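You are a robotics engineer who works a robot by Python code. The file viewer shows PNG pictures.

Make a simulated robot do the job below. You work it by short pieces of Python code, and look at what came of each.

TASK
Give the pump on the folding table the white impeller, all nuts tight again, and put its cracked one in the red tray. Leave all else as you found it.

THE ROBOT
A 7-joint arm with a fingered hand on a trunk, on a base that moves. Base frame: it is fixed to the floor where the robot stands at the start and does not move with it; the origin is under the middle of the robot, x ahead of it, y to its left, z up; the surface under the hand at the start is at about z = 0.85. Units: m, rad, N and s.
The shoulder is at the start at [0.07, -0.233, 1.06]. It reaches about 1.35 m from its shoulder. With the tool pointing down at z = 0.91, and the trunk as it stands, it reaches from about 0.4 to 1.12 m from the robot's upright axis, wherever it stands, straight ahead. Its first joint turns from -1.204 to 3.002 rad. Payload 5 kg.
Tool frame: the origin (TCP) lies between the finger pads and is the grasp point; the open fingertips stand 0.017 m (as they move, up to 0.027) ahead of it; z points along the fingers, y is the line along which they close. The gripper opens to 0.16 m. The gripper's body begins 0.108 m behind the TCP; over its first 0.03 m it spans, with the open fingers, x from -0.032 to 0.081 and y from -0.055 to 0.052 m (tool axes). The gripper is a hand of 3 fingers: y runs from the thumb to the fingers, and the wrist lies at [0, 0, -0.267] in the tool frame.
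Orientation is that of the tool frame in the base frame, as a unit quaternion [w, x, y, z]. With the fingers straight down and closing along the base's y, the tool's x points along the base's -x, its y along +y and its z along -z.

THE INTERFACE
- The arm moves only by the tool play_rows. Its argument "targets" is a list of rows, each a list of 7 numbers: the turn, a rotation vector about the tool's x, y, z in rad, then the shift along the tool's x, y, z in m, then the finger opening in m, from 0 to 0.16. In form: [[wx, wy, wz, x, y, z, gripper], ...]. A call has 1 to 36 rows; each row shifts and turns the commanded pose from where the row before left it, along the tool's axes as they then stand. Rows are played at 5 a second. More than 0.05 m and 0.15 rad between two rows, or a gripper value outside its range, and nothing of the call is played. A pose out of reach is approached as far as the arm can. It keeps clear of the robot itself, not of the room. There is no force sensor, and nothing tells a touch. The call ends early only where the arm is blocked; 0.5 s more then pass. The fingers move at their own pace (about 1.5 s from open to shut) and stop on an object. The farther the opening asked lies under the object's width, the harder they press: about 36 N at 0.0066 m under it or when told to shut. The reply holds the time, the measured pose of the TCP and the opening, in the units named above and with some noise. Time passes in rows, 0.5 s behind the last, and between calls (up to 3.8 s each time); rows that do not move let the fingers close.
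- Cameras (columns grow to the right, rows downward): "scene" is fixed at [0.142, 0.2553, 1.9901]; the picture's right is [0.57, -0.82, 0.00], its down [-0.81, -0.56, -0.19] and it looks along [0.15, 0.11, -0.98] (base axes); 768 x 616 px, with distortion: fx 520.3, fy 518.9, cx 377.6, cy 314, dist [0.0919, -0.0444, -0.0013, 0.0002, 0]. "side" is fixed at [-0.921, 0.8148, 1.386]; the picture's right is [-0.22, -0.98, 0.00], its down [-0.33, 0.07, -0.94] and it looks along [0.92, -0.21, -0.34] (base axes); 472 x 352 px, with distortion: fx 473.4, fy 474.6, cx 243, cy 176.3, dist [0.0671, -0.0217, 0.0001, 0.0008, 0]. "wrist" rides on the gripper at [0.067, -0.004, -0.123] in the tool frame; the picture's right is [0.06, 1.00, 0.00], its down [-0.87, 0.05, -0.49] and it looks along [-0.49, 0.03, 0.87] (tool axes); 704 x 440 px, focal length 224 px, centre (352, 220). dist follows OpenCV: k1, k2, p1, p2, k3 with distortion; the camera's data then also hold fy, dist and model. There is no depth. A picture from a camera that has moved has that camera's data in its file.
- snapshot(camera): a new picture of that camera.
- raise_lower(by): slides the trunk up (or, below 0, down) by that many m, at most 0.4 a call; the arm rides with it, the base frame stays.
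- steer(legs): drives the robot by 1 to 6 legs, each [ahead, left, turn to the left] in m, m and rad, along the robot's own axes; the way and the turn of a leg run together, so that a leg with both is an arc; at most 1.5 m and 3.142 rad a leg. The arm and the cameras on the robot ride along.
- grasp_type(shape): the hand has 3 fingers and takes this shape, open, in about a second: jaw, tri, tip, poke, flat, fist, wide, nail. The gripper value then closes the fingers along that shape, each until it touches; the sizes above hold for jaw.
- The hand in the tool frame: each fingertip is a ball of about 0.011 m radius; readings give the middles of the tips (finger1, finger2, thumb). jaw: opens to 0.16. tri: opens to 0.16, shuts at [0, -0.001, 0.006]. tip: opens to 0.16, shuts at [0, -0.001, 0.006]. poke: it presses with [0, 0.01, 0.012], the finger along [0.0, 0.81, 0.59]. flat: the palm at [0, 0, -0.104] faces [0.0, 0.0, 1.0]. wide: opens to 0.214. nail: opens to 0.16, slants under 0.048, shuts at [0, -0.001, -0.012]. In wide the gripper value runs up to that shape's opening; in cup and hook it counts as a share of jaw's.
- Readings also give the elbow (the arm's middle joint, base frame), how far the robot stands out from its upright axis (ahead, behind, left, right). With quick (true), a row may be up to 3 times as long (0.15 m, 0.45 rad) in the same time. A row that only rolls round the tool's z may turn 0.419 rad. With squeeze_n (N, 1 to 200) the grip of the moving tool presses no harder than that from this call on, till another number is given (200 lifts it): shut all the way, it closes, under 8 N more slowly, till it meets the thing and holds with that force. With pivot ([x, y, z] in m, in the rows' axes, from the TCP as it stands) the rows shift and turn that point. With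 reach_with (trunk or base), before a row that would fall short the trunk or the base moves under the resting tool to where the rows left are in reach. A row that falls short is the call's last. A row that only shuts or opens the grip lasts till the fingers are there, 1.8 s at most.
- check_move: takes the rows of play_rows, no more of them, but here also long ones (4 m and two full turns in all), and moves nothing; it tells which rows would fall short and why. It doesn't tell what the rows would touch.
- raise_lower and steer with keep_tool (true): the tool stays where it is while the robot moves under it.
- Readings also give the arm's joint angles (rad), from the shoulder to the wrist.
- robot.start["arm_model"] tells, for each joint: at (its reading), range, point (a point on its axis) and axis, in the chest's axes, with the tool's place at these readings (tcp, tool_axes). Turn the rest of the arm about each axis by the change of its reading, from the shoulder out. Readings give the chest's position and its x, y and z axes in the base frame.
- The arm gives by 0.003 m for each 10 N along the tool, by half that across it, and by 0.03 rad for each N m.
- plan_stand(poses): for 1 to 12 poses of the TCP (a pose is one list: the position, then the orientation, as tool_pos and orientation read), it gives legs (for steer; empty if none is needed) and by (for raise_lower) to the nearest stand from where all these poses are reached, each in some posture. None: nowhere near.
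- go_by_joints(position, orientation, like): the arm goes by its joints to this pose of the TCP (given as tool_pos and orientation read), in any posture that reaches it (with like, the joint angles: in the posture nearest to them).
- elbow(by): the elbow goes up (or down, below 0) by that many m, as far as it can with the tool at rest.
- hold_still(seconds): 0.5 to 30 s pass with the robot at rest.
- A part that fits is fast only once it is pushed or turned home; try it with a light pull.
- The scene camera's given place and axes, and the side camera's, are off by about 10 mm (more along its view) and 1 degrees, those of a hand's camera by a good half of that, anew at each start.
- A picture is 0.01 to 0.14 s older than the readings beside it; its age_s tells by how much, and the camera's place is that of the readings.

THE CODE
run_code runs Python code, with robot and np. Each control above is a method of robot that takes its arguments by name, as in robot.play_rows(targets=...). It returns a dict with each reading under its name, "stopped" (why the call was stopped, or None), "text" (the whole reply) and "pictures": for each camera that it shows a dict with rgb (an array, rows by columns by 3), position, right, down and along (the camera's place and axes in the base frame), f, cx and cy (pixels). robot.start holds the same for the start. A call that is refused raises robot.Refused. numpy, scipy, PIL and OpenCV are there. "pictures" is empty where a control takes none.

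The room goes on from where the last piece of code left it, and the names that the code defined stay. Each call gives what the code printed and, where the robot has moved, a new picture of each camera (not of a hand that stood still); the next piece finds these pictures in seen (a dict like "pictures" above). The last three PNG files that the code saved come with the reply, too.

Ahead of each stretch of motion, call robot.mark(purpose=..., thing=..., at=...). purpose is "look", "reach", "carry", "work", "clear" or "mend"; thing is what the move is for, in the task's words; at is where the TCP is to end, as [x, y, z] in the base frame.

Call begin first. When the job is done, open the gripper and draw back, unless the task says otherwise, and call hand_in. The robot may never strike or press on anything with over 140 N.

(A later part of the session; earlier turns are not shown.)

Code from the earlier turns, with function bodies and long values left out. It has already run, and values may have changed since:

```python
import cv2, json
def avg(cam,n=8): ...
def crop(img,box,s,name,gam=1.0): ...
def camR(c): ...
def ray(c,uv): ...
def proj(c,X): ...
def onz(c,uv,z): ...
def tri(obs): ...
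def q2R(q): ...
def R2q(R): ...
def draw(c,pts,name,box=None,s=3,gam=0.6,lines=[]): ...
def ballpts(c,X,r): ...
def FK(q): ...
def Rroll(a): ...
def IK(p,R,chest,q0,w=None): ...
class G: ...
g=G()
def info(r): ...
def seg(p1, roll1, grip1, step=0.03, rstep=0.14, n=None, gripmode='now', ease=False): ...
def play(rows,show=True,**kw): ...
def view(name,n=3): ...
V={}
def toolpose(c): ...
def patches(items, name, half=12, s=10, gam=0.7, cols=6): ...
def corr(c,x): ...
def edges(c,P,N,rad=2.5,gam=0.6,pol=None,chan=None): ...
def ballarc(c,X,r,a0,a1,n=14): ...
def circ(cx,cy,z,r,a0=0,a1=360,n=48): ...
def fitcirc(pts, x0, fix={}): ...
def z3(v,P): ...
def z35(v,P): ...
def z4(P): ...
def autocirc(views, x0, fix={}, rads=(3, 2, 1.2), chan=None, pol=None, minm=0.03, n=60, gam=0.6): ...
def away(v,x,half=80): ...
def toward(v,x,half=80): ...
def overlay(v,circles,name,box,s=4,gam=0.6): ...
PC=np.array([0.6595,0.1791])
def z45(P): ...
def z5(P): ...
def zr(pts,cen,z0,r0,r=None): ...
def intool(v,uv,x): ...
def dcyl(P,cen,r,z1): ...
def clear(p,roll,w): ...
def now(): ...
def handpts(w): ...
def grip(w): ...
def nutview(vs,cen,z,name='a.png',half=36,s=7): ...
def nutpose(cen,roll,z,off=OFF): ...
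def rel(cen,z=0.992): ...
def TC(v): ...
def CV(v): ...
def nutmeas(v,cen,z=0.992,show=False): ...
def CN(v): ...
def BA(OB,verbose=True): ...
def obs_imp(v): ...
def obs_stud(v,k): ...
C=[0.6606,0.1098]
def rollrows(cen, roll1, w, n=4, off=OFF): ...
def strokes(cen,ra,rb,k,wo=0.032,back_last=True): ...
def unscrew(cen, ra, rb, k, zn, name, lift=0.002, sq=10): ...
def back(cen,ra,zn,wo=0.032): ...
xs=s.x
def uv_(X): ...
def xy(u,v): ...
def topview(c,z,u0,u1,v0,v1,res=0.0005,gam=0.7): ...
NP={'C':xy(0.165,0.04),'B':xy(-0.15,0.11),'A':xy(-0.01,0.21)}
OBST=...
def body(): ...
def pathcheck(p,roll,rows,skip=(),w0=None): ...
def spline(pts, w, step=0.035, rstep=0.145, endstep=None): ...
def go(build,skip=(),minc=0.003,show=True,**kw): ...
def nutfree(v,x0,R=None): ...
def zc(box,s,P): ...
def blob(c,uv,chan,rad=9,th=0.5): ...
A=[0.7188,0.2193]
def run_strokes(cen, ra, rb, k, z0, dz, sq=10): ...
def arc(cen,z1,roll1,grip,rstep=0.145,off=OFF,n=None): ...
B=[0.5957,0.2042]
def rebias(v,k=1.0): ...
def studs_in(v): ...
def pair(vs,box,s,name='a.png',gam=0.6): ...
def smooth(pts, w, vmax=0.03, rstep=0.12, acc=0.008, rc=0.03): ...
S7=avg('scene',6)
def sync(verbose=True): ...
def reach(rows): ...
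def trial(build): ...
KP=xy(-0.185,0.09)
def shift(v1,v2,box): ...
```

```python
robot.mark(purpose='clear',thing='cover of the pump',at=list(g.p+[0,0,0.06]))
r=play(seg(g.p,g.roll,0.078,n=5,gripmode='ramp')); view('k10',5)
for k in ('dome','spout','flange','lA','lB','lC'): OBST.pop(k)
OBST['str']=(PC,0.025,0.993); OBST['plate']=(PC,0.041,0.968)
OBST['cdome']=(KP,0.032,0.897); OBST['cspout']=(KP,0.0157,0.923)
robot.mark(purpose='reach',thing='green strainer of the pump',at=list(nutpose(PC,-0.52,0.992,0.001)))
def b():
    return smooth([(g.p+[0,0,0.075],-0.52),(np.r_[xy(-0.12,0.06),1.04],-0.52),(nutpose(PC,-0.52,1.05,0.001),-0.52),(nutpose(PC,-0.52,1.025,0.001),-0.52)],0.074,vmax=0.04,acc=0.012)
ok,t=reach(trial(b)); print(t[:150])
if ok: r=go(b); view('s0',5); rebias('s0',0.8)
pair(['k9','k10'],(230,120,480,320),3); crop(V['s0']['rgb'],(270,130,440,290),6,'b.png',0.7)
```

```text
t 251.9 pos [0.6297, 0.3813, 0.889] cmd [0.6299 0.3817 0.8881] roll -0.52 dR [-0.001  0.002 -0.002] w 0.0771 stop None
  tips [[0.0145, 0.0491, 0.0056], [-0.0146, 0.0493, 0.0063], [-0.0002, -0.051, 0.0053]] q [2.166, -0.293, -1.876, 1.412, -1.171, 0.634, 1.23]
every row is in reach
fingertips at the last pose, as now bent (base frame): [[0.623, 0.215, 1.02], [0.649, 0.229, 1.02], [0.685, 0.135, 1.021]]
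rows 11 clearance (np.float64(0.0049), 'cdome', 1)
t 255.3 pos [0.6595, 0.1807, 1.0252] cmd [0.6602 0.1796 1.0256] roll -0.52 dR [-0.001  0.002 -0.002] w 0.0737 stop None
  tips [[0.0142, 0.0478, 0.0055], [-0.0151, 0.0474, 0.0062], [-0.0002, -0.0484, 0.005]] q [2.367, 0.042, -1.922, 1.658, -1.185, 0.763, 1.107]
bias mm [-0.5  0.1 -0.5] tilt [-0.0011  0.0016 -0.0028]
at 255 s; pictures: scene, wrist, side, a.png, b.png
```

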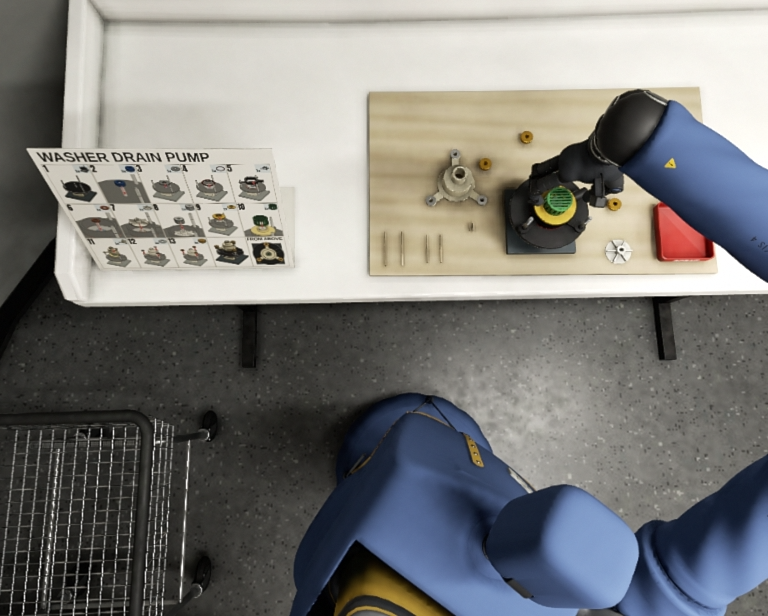

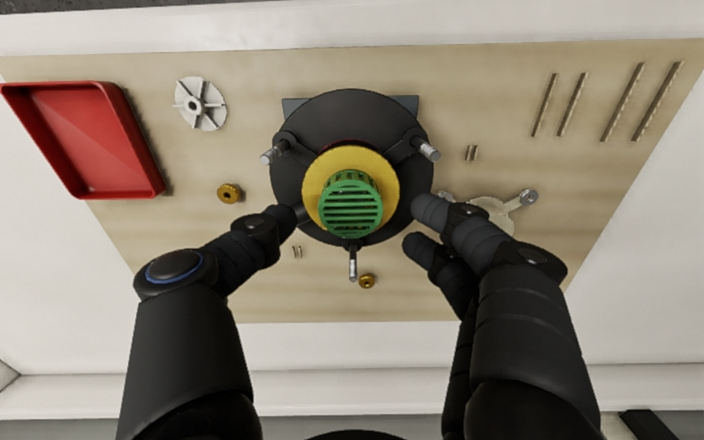

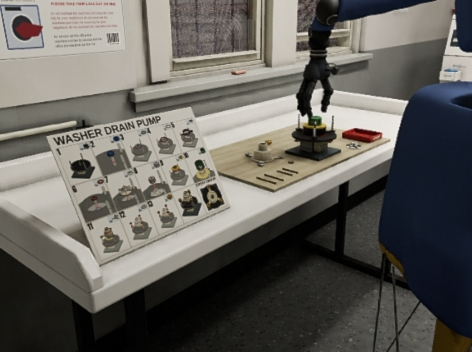

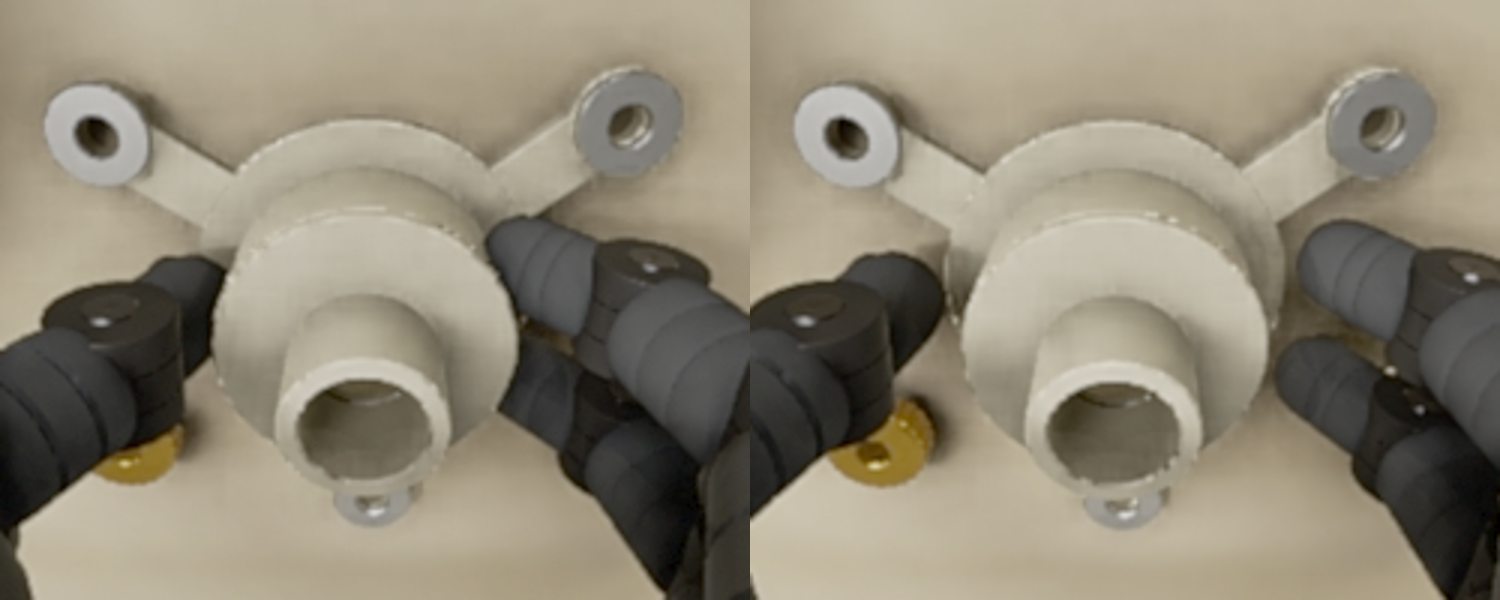

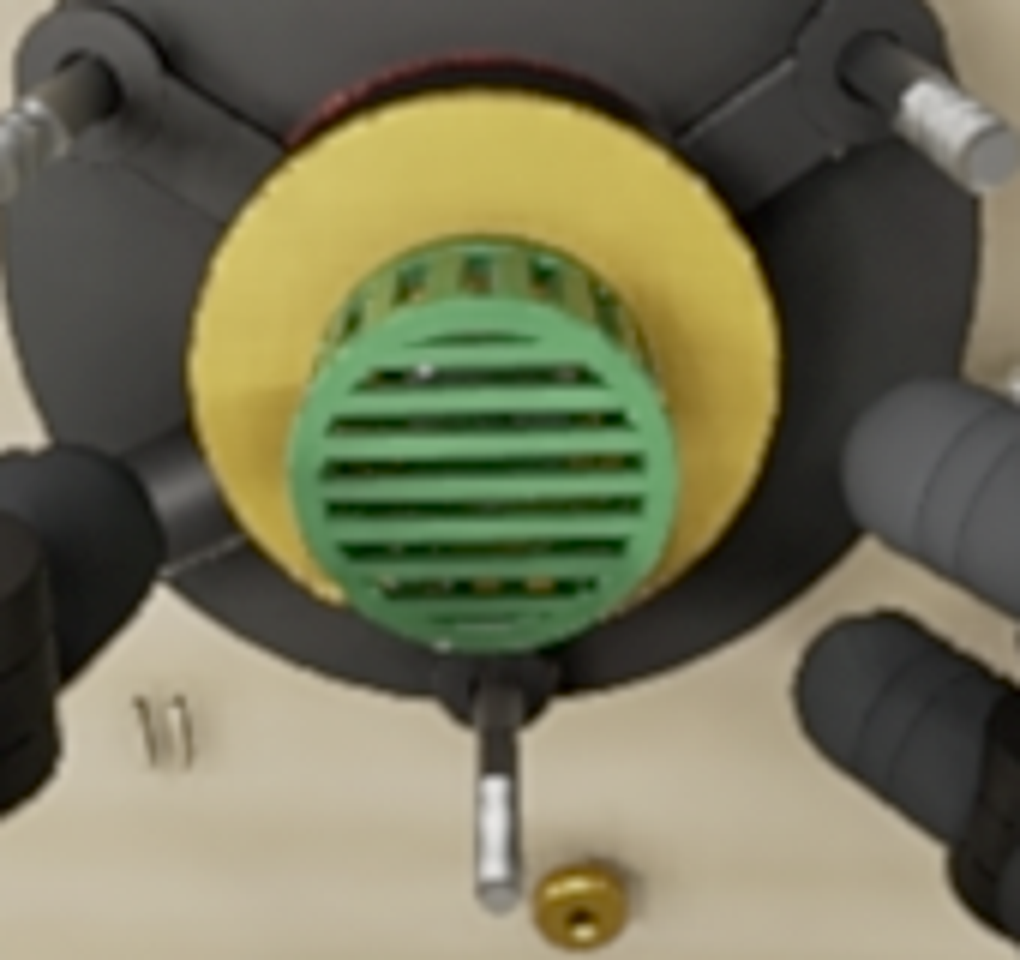

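```python
def studtop(c,cen):
    a=np.degrees(np.arctan2(cen[1]-c['position'][1],cen[0]-c['position'][0]))
    return autocirc([(c,a-95,a+95)],[*cen,0.9975,0.0033],fix={2:0.9975,3:0.0033},rads=(2.5,1.5,1.0),n=40)
for v in ('k0','k1','s0'):
    print(v,[ (k,(1000*(studtop(CV(v),cen)[0][:2]-cen)).round(1)) for k,cen in (('A',A),('B',B),('C',C))], autocirc([(v,0,360)],[*PC,0.934,0.0806],fix={2:0.934,3:0.0806},pol=1,minm=0.15,n=120))
stp=autocirc([away('s0',PC,110),away('k6',PC,90)],[*PC,0.993,0.0245],chan=[-1,1,0],pol=-1,rads=(5,3,2,1.2),n=90); print('strainer top',stp)
sbt=autocirc([toward('s0',PC,70),toward('k6',PC,60)],[*PC,0.968,0.0245],chan=[-1,1,0],pol=-1,rads=(4,3,2,1.2),n=90,fix={3:stp[0][3]}); print('strainer bottom',sbt)
pl=autocirc([('s0',0,360),away('k6',PC,100)],[*PC,0.968,0.041],chan=[1,0,-1],pol=-1,rads=(3,2,1.2),n=120,minm=0.15); print('plate',pl)
print('plate top near',zr([(CV('k6'),zc((0,0),5,[(600,70),(690,210),(748,370),(745,480),(700,560)]))],pl[0][:2],0.968,0.041,0.041),'bottom near',zr([(CV('k6'),zc((0,0),5,[(600,40),(700,180),(775,380),(765,490)]))],pl[0][:2],0.968,0.041,0.041))
print('housing bottom',zr([(CV('k6'),zc((0,0),5,[(880,320),(886,420),(862,500),(810,560)]))],PC,0.94,0.04,0.040))
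overlay('k6',[stp[0],sbt[0],pl[0],[*PC,0.937,0.041]],'a.png',(0,0,250,180),4)
```

```text
k0 [('A', array([-0.7, -0.4])), ('B', array([ 0.7, -0.3])), ('C', array([-0.3,  0.8]))] (array([0.6605, 0.1792, 0.934 , 0.0806]), np.float64(0.31), 95)
k1 [('A', array([-1. ,  0.2])), ('B', array([-0.5,  0.1])), ('C', array([-0.5,  0.8]))] (array([0.6601, 0.1797, 0.934 , 0.0806]), np.float64(0.22), 58)
s0 [('A', array([-1.2, -0.5])), ('B', array([-0.9, -0.7])), ('C', array([-1.7,  0.5]))] (array([0.66  , 0.1788, 0.934 , 0.0806]), np.float64(0.27), 92)
strainer top (array([0.6615, 0.1795, 0.9957, 0.0247]), np.float64(0.44), 67)
strainer bottom (array([0.6618, 0.1792, 0.9696, 0.0247]), np.float64(0.18), 60)
Traceback (most recent call last):
  File "code55", line 9, in <module>
    pl=autocirc([('s0',0,360),away('k6',PC,100)],[*PC,0.968,0.041],chan=[1,0,-1],pol=-1,rads=(3,2,1.2),n=120,minm=0.15); print('plate',pl)
  File "code14", line 13, in autocirc
    x,e=fitcirc(pts,x,fix)
        ~~~~~~~^^^^^^^^^^^
  File "code13", line 33, in fitcirc
    s=least_squares(f,np.array(x0,float)[free],loss='soft_l1',f_scale=0.25,x_scale=0.001); return full(s.x),np.sqrt(np.mean(s.fun**2))
  File "code13", line 32, in f
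    x=full(y); X=O+D*((x[2]-O[:,2])/D[:,2])[:,None]; return (np.hypot(X[:,0]-x[0],X[:,1]-x[1])-x[3])*1000
                            ~^^^^^
IndexError: too many indices for array: array is 1-dimensional, but 2 were indexed
at 255 s; pictures: none, as the robot has not moved
```

```python
pl=autocirc([('s0',0,360),away('k6',PC,100)],[*PC,0.968,0.041],chan=[1,0,0],pol=-1,rads=(3,2,1.2),n=120,minm=0.08); print('plate',pl)
print('plate top near',zr([(CV('k6'),zc((0,0),5,[(600,70),(690,210),(748,370),(745,480),(700,560)]))],pl[0][:2],0.968,0.041,pl[0][3]),'bottom near',zr([(CV('k6'),zc((0,0),5,[(600,40),(700,180),(775,380),(765,490)]))],pl[0][:2],0.968,0.041,pl[0][3]))
print('housing bottom',zr([(CV('k6'),zc((0,0),5,[(880,320),(886,420),(862,500),(810,560)]))],PC,0.94,0.04,0.040))
overlay('k6',[stp[0],sbt[0],pl[0],[*PC,0.937,0.041]],'a.png',(0,0,250,180),4)
```

```text
plate (array([0.6607, 0.1788, 0.9684, 0.0425]), np.float64(0.22), 125)
plate top near (array([0.6607, 0.1788, 0.9691, 0.0425]), np.float64(0.8044225746225581)) bottom near (array([0.6607, 0.1788, 0.9644, 0.0425]), np.float64(0.5880193150580799))
housing bottom (array([0.6595, 0.1791, 0.9357, 0.04  ]), np.float64(1.2368980815882444))
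at 255 s; pictures: a.png
```

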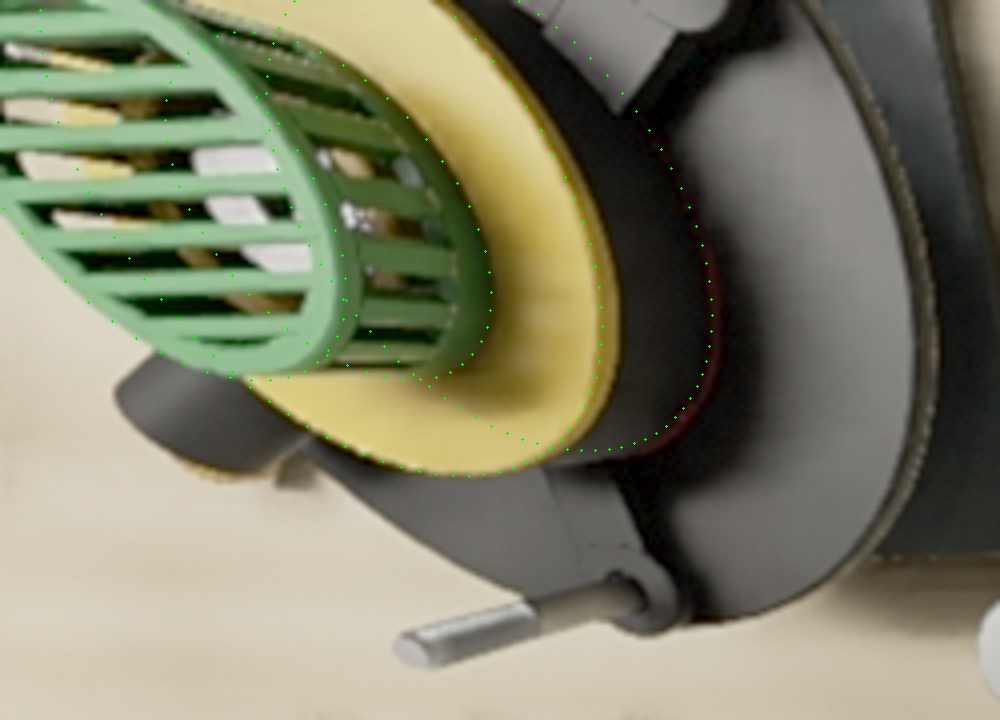

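```python
PA=np.array([0.6604,0.1791]); OBST['str']=(PA,0.0247,0.9957); OBST['plate']=(PA,0.0425,0.969)
r=go(lambda: smooth([(nutpose(PA+[0.0004,0],-0.52,0.9935,0.0013),-0.52)],0.064,vmax=0.014,acc=0.008),minc=0.001); view('s1',5); rebias('s1',0.5)
SP=xy(0.125,0.22)
robot.mark(purpose='carry',thing='green strainer of the pump',at=list(nutpose(SP,-0.52,0.885,0.0013)))
r=play(grip(0.0),squeeze_n=7); view('s2')
r=play(smooth([(g.p+[0,0,0.045],-0.52)],0.0,vmax=0.012,acc=0.004)); view('s3',5)
pair(['s1','s2','s3'],(280,140,430,290),3.4)
```

```text
rows 4 clearance (np.float64(0.0076), 'plate', 3)
t 256.6 pos [0.6625, 0.1788, 0.9948] cmd [0.662  0.1779 0.994 ] roll -0.52 dR [ 0.     0.    -0.002] w 0.0638 stop None
  tips [[0.0154, 0.0418, 0.0073], [-0.0149, 0.0414, 0.0054], [-0.0004, -0.0437, 0.0051]] q [2.332, 0.045, -1.934, 1.686, -1.154, 0.716, 1.136]
bias mm [ 0.   0.2 -0.2] tilt [ 0.      0.0006 -0.0035]
t 258.2 pos [0.6627, 0.1789, 0.9949] cmd [0.662  0.1779 0.994 ] roll -0.52 dR [ 0.001  0.002 -0.002] w 0.041 stop None
  tips [[0.0144, 0.032, 0.0052], [-0.0153, 0.0314, 0.0062], [-0.0006, -0.0315, 0.0054]] q [2.332, 0.045, -1.934, 1.686, -1.154, 0.716, 1.134]
t 259.9 pos [0.6625, 0.178, 1.0394] cmd [0.662  0.1779 1.039 ] roll -0.52 dR [ 0.002  0.001 -0.   ] w 0.0413 stop None
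  tips [[0.0153, 0.0313, 0.0059], [-0.0149, 0.0322, 0.0067], [-0.0006, -0.0315, 0.0054]] q [2.389, 0.042, -1.934, 1.646, -1.18, 0.789, 1.093]
at 260 s; pictures: scene, wrist, side, a.png
```

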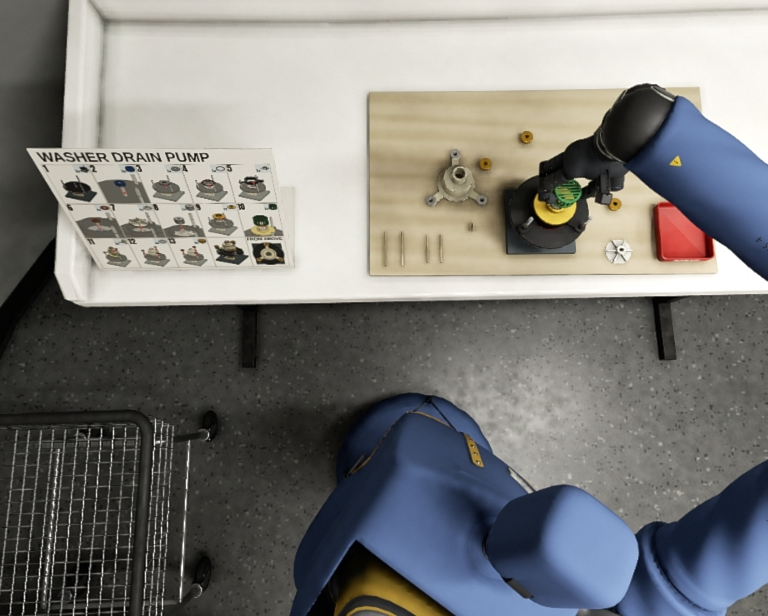

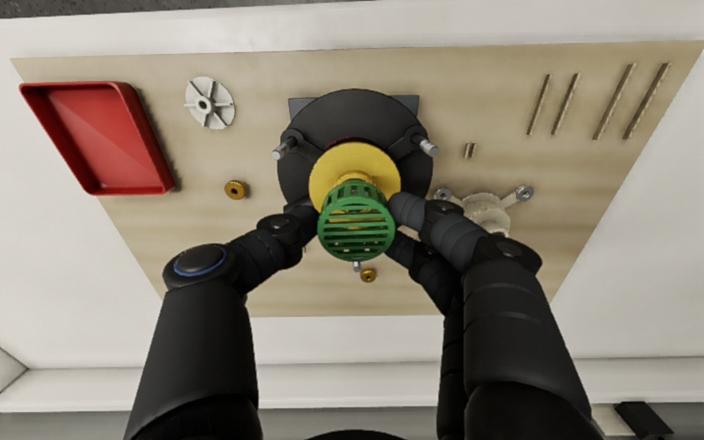

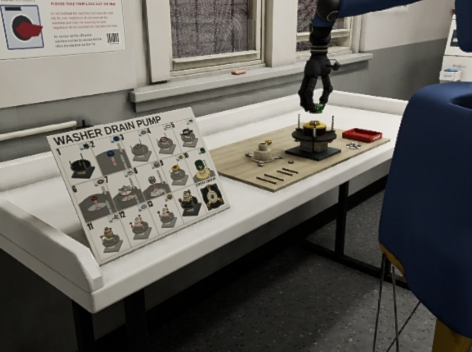

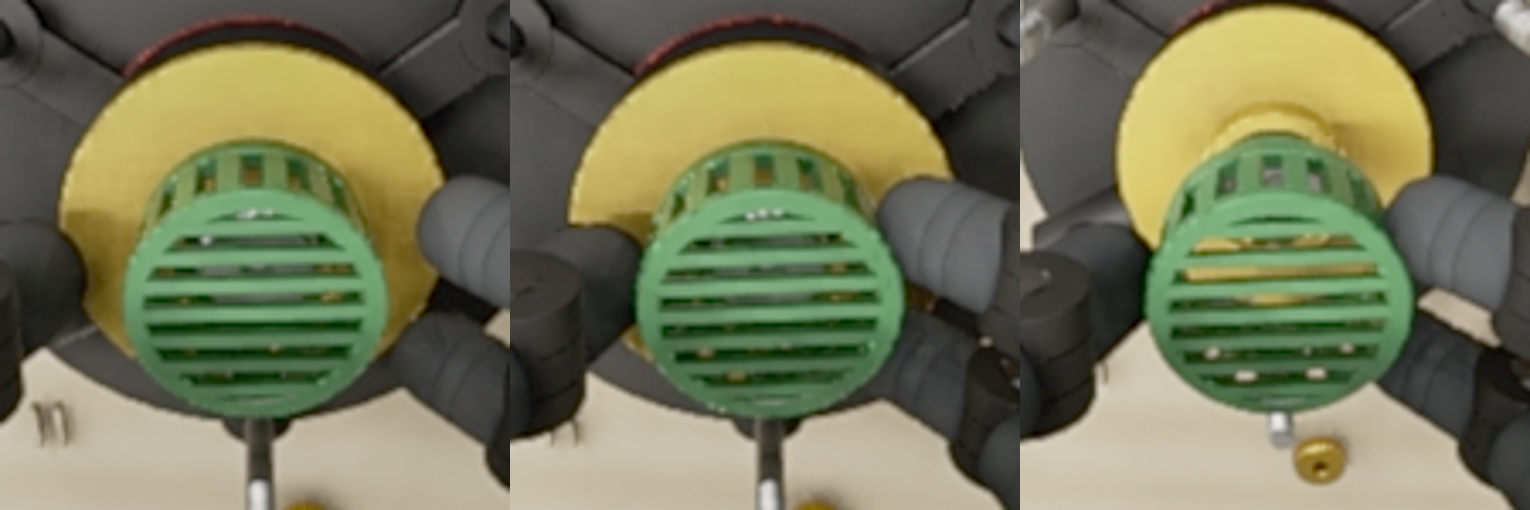

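```python
ZB=0.860; OBST.pop('str')
def b(): return smooth([(nutpose(SP,-0.52,1.04,0.0013),-0.52),(nutpose(SP,-0.52,0.893,0.0013),-0.52)],0.0,vmax=0.04,acc=0.012,rc=0.09)
ok,t=reach(trial(b)); print(t[:100]); assert ok
r=go(b); view('s4'); rebias('s4',0.8)
r=play(seg(np.r_[g.p[:2],0.885-g.b[2]],-0.52,0.0,step=0.003)); view('s5')
robot.mark(purpose='clear',thing='green strainer of the pump',at=list(g.p+[0,0,0.05]))
r=play(seg(g.p,g.roll,0.064,n=3,gripmode='ramp')); view('s6',5)
robot.mark(purpose='reach',thing='yellow plate of the pump',at=list(nutpose(PA,-0.52,0.985,0.001)))
r=go(lambda: smooth([(g.p+[0,0,0.16],-0.52),(nutpose(PA,-0.52,1.05,0.001),-0.52),(nutpose(PA,-0.52,1.022,0.001),-0.52)],0.064,vmax=0.04,acc=0.012,rc=0.06)); view('p0',5); rebias('p0',0.8)
pair(['s4','s5','s6'],(280,140,430,290),2.6); crop(V['p0']['rgb'],(290,135,420,255),8,'b.png',0.8)
S8=avg('scene',6); D8=avg('side',6); crop(D8['rgb'],(290,105,345,150),14,'c.png',0.7)
```

```text
every row is in reach
fingertips at the last pose, as now bent (base frame): [[0.884, 0.218, 0.887],
rows 12 clearance (np.float64(0.0251), 'A', 2)
t 263.3 pos [0.9127, 0.1973, 0.8936] cmd [0.9123 0.1987 0.8932] roll -0.52 dR [ 0.     0.    -0.002] w 0.0413 stop None
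  tips [[0.0153, 0.0313, 0.0059], [-0.0149, 0.0322, 0.0067], [-0.0006, -0.0315, 0.0054]] q [2.089, -0.225, -2.276, 0.967, -1.155, 0.867, 0.677]
bias mm [ 0.  -1.6  0.5] tilt [ 0.0001  0.0007 -0.0031]
t 264.2 pos [0.9115, 0.1995, 0.8859] cmd [0.9123 0.1987 0.8845] roll -0.52 dR [ 0.     0.    -0.002] w 0.0414 stop None
  tips [[0.0153, 0.0313, 0.0059], [-0.0144, 0.0301, 0.0063], [-0.0006, -0.0315, 0.0054]] q [2.079, -0.223, -2.272, 0.97, -1.152, 0.853, 0.682]
t 265.6 pos [0.9114, 0.1996, 0.8854] cmd [0.9123 0.1987 0.8845] roll -0.52 dR [-0.001  0.002 -0.002] w 0.0631 stop None
  tips [[0.0143, 0.0441, 0.0069], [-0.0148, 0.0423, 0.0057], [-0.0001, -0.0436, 0.0051]] q [2.079, -0.223, -2.272, 0.97, -1.152, 0.853, 0.682]
rows 13 clearance (np.float64(0.0215), 'B', 12)
t 268.7 pos [0.6604, 0.1789, 1.0238] cmd [0.6609 0.1799 1.0215] roll -0.52 dR [ 0.     0.    -0.002] w 0.0632 stop None
  tips [[0.0143, 0.0441, 0.0069], [-0.0148, 0.0423, 0.0057], [-0.0001, -0.0436, 0.0051]] q [2.361, 0.044, -1.918, 1.66, -1.187, 0.756, 1.107]
bias mm [-0.4 -1.3  1.9] tilt [ 0.0003  0.     -0.0023]
at 269 s; pictures: scene, wrist, side, a.png, b.png, c.png
```

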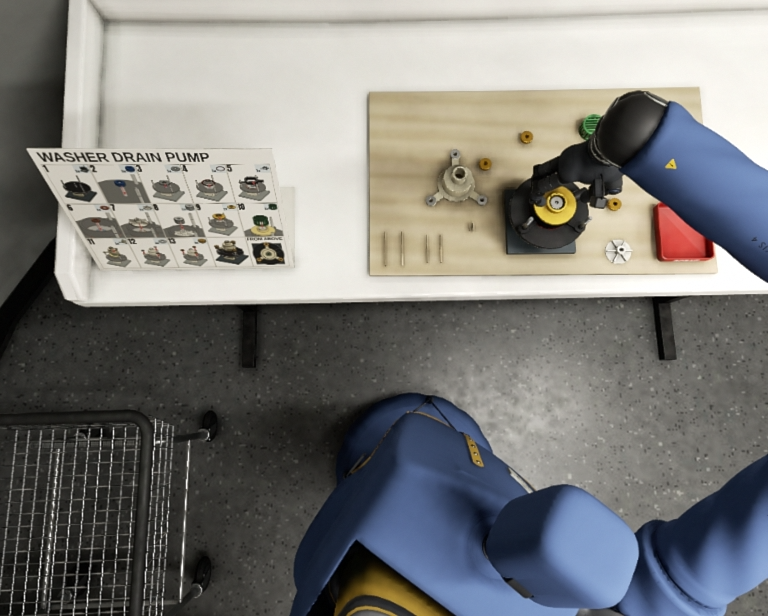

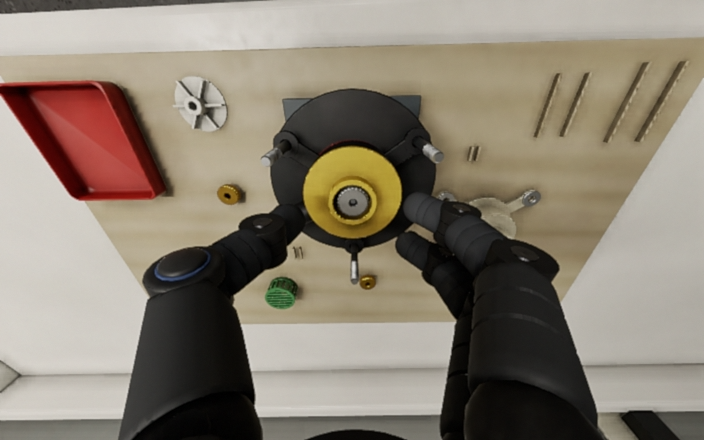

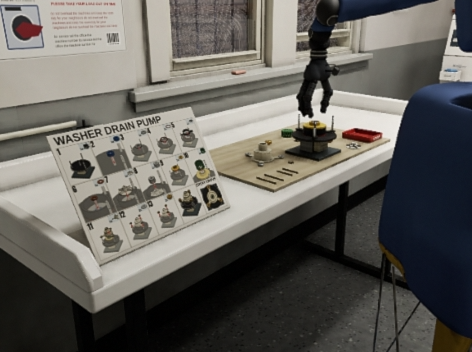

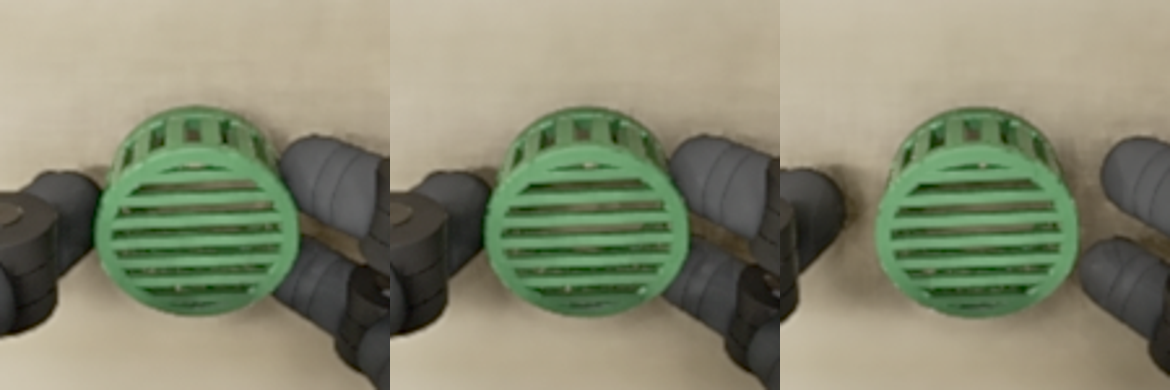

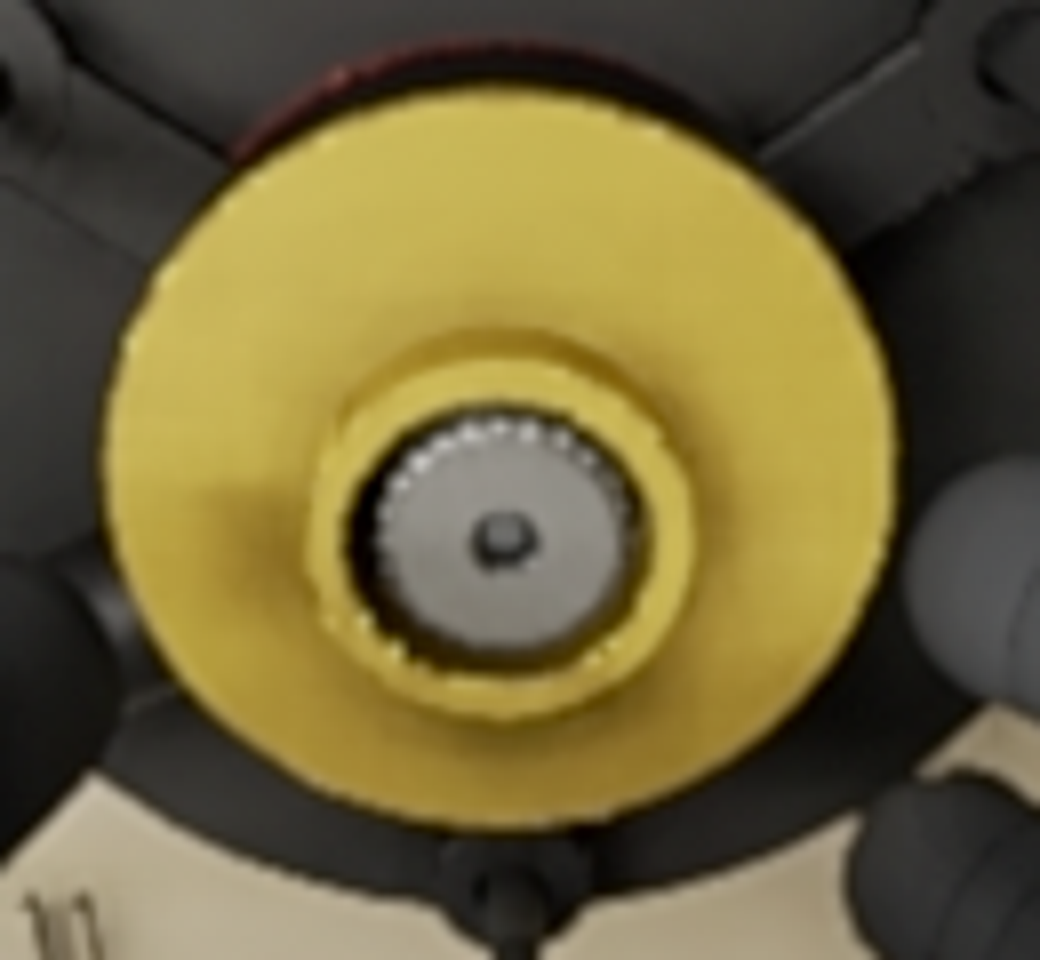

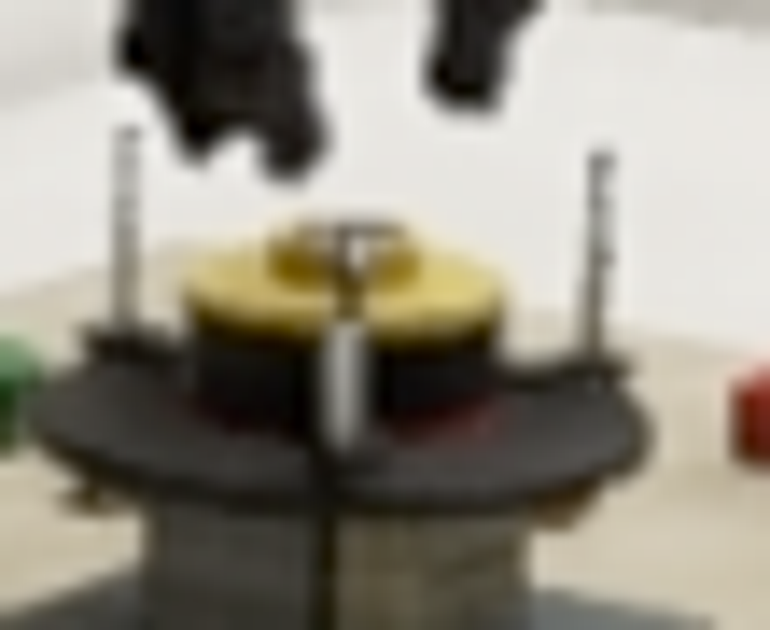

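```python
Z=lambda P: zc((290,135),8,P)
pl=autocirc([('p0',0,360)],[*PA,0.9685,0.0425],fix={2:0.9685},chan=[1,0,0],pol=-1,n=120,minm=0.08); print('plate',pl); cen=pl[0][:2]
print('collar out',zr([(CV('p0'),Z([(500,357),(310,530),(695,530),(500,722),(360,410),(640,410),(370,665),(630,665)]))],cen,0.978,0.02))
print('collar in',zr([(CV('p0'),Z([(500,402),(345,540),(655,540),(500,677)]))],cen,0.978,0.016))
print('nut',zr([(CV('p0'),Z([(500,425),(378,540),(632,540),(503,653),(410,470),(595,470)]))],cen,0.978,0.013))
print('strainer at',autocirc([away('s6',SP,110)],[*SP,0.8865,0.0247],fix={2:0.8865,3:0.0247},chan=[-1,1,0],pol=-1,rads=(5,3,2,1.2),n=90))
OBST['plate']=(PA,0.0425,0.969); OBST['pipe']=(PA+0.068*np.array([np.cos(np.radians(-25)),np.sin(np.radians(-25))]),0.013,0.962)
r=go(lambda: seg(g.p,g.roll,0.096,n=1)+smooth([(nutpose(PA,-0.52,0.9765,0.0007),-0.52)],0.096,vmax=0.012,acc=0.005),minc=0.001); view('p1',5); rebias('p1',0.5)
crop(V['p1']['rgb'],(240,140,470,310),5,'a.png',0.6)
```

```text
plate (array([0.6612, 0.179 , 0.9685, 0.0427]), np.float64(0.21), 120)
collar out (array([0.6612, 0.179 , 0.9796, 0.0199]), np.float64(0.5049167166397694))
collar in (array([0.6612, 0.179 , 0.98  , 0.0157]), np.float64(0.18217633639520056))
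nut (array([0.6612, 0.179 , 0.9798, 0.0127]), np.float64(0.4074460713781254))
strainer at (array([0.9109, 0.2011, 0.8865, 0.0247]), np.float64(0.43), 49)
rows 7 clearance (np.float64(0.0068), 'plate', 6)
t 271.0 pos [0.6607, 0.179, 0.9751] cmd [0.6611 0.1798 0.9746] roll -0.52 dR [-0.001  0.002 -0.   ] w 0.0951 stop None
  tips [[0.0154, 0.0579, 0.0063], [-0.0149, 0.059, 0.0058], [0.0005, -0.0584, 0.0047]] q [2.307, 0.045, -1.93, 1.7, -1.15, 0.686, 1.15]
bias mm [-0.3 -0.9  1.1] tilt [-0.001   0.0022 -0.0013]
at 271 s; pictures: scene, wrist, side, a.png
```

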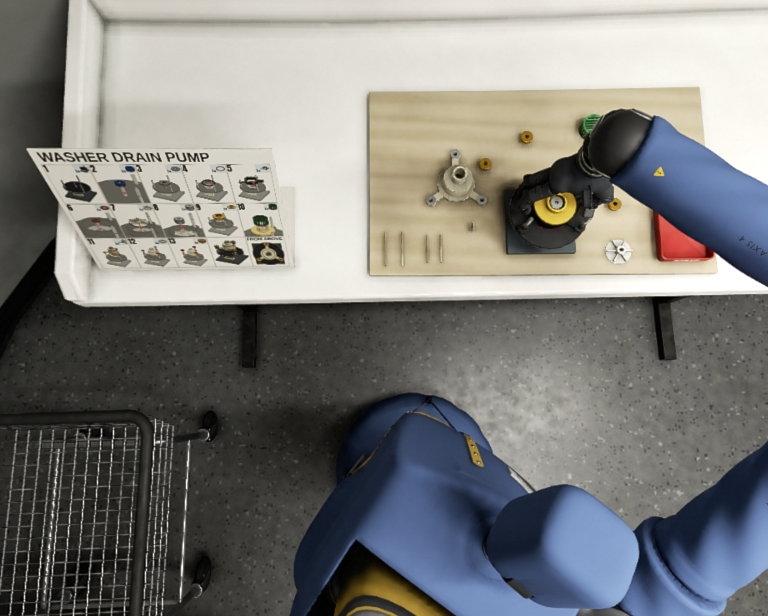

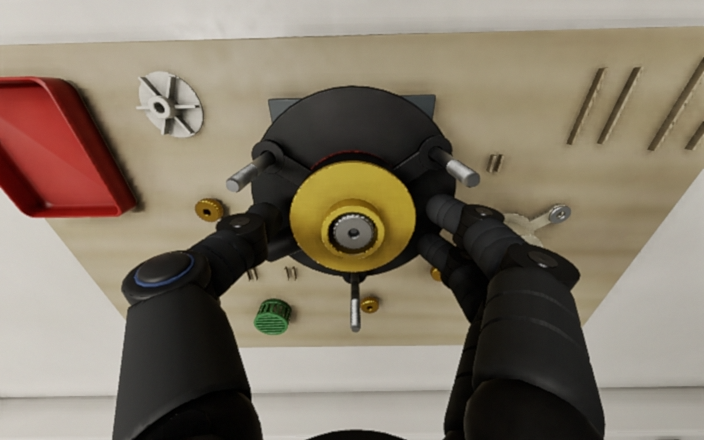

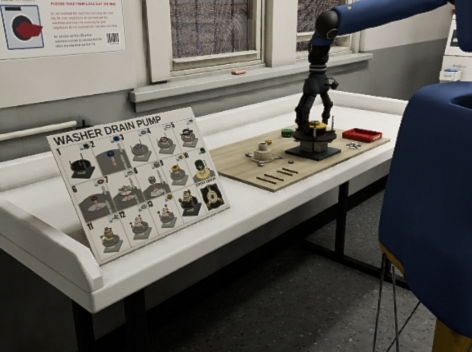

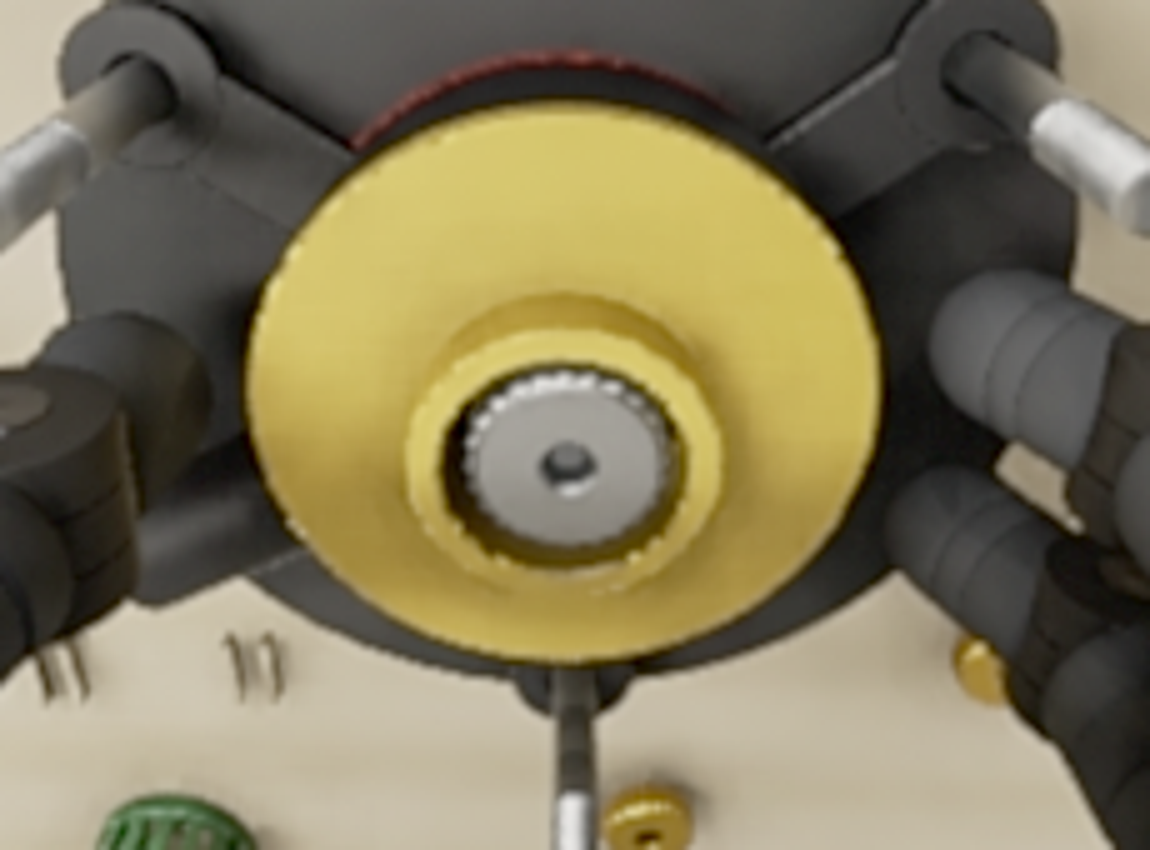

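```python
SP=np.array([0.9109,0.2011])
robot.mark(purpose='carry',thing='yellow plate of the pump',at=list(nutpose(SP,-0.52,0.897,0.0007)))
r=play(grip(0.0),squeeze_n=6); view('p2')
r=play(seg(g.p+[0,0,0.008],g.roll,0.0,step=0.002)); view('p3',5)
pair(['p2','p3'],(240,130,470,300),3.3)
D9=avg('side',5); crop(D9['rgb'],(290,105,345,150),12,'c.png',0.6)
```

```text
t 272.3 pos [0.6603, 0.1785, 0.9752] cmd [0.6611 0.1798 0.9746] roll -0.52 dR [ 0.002  0.001 -0.002] w 0.0798 stop None
  tips [[0.0141, 0.0473, 0.0074], [-0.0144, 0.0497, 0.0059], [0.0, -0.0534, 0.0049]] q [2.307, 0.047, -1.93, 1.702, -1.15, 0.686, 1.152]
t 274.1 pos [0.6616, 0.18, 0.9818] cmd [0.6611 0.1798 0.9826] roll -0.52 dR [ 0.001  0.002 -0.002] w 0.0763 stop None
  tips [[0.015, 0.047, 0.007], [-0.0145, 0.0469, 0.0062], [0.0004, -0.0505, 0.0052]] q [2.314, 0.045, -1.927, 1.693, -1.155, 0.696, 1.145]
at 274 s; pictures: scene, wrist, side, a.png, c.png
```

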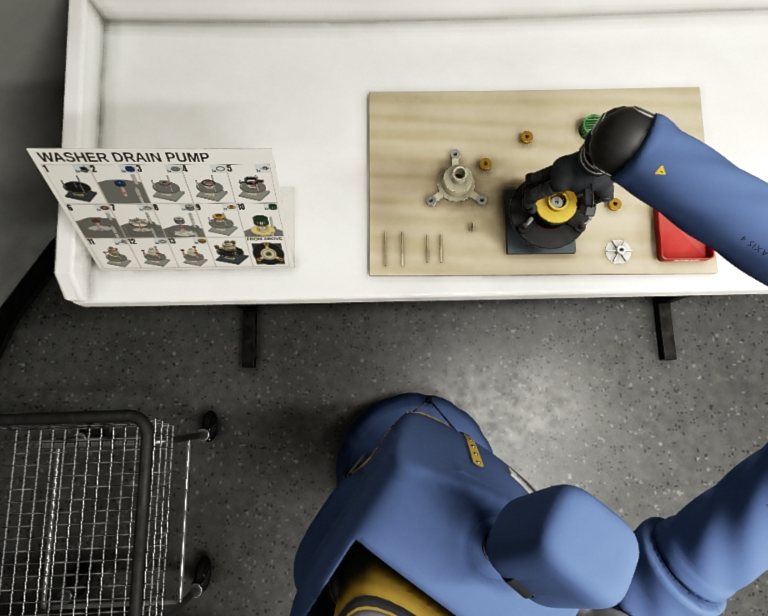

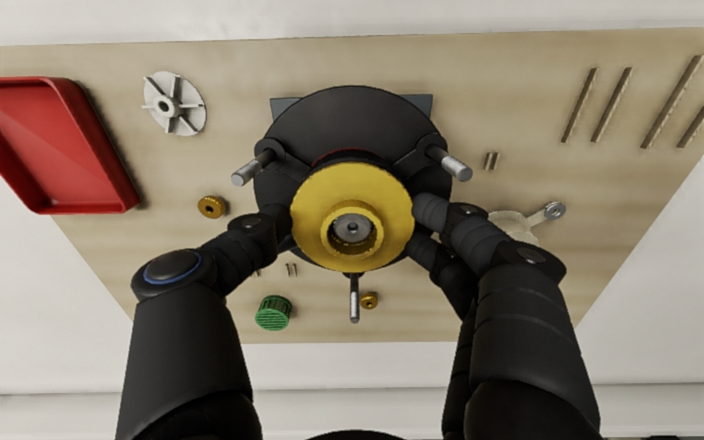

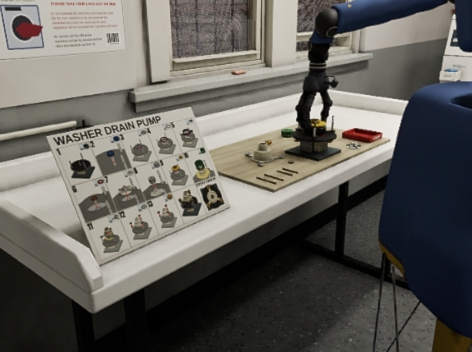

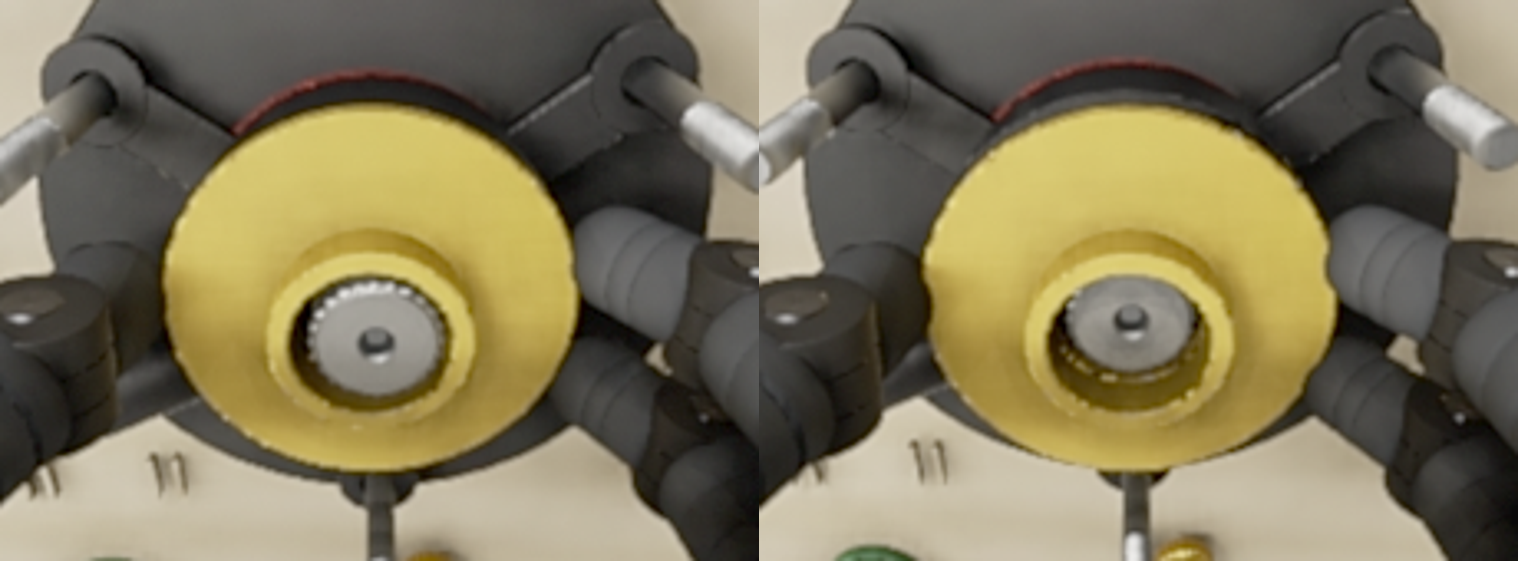

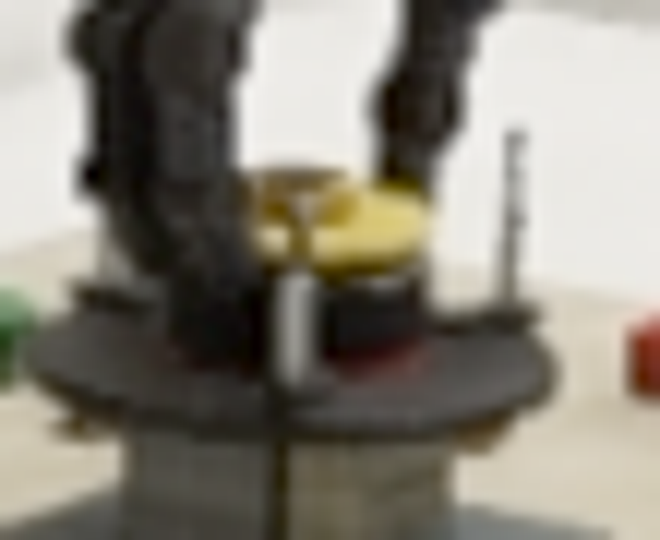

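```python
OBST.pop('plate'); OBST['hous']=(PA,0.042,0.965); OBST['inut']=(PA,0.013,0.98)
r=play(smooth([(g.p+[0,0,0.025],-0.52)],0.0,vmax=0.01,acc=0.004)); view('p4')
g.b=np.array([-0.0003,-0.0003,0.0008])
def b(): return smooth([(nutpose(PA,-0.52,1.045,0.0007),-0.52),(nutpose(SP,-0.52,1.045,0.0007),-0.52),(nutpose(SP,-0.52,0.906,0.0007),-0.52)],0.0,vmax=0.035,acc=0.01,rc=0.05)
ok,t=reach(trial(b)); print(t[:50]); assert ok
r=go(b); view('p5'); rebias('p5',0.8)
pair(['p4','p5'],(240,130,470,300),3.3)
```

```text
t 275.4 pos [0.6619, 0.1799, 1.0081] cmd [0.6611 0.1798 1.0076] roll -0.52 dR [ 0.002  0.001 -0.   ] w 0.0763 stop None
  tips [[0.015, 0.047, 0.007], [-0.0145, 0.0469, 0.0062], [0.0004, -0.0505, 0.0052]] q [2.349, 0.044, -1.929, 1.672, -1.166, 0.738, 1.124]
every row is in reach
fingertips at the last pose,
rows 14 clearance (np.float64(0.0158), 'inut', 0)
t 279.3 pos [0.9104, 0.2003, 0.9051] cmd [0.9115 0.2008 0.9052] roll -0.52 dR [ 0.     0.    -0.002] w 0.0763 stop None
  tips [[0.015, 0.047, 0.007], [-0.0145, 0.0469, 0.0062], [0.0004, -0.0505, 0.0052]] q [2.1, -0.232, -2.274, 0.953, -1.175, 0.881, 0.663]
bias mm [-0.9 -0.4  0.3] tilt [-0.0007  0.0008 -0.0031]
at 279 s; pictures: scene, wrist, side, a.png
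```

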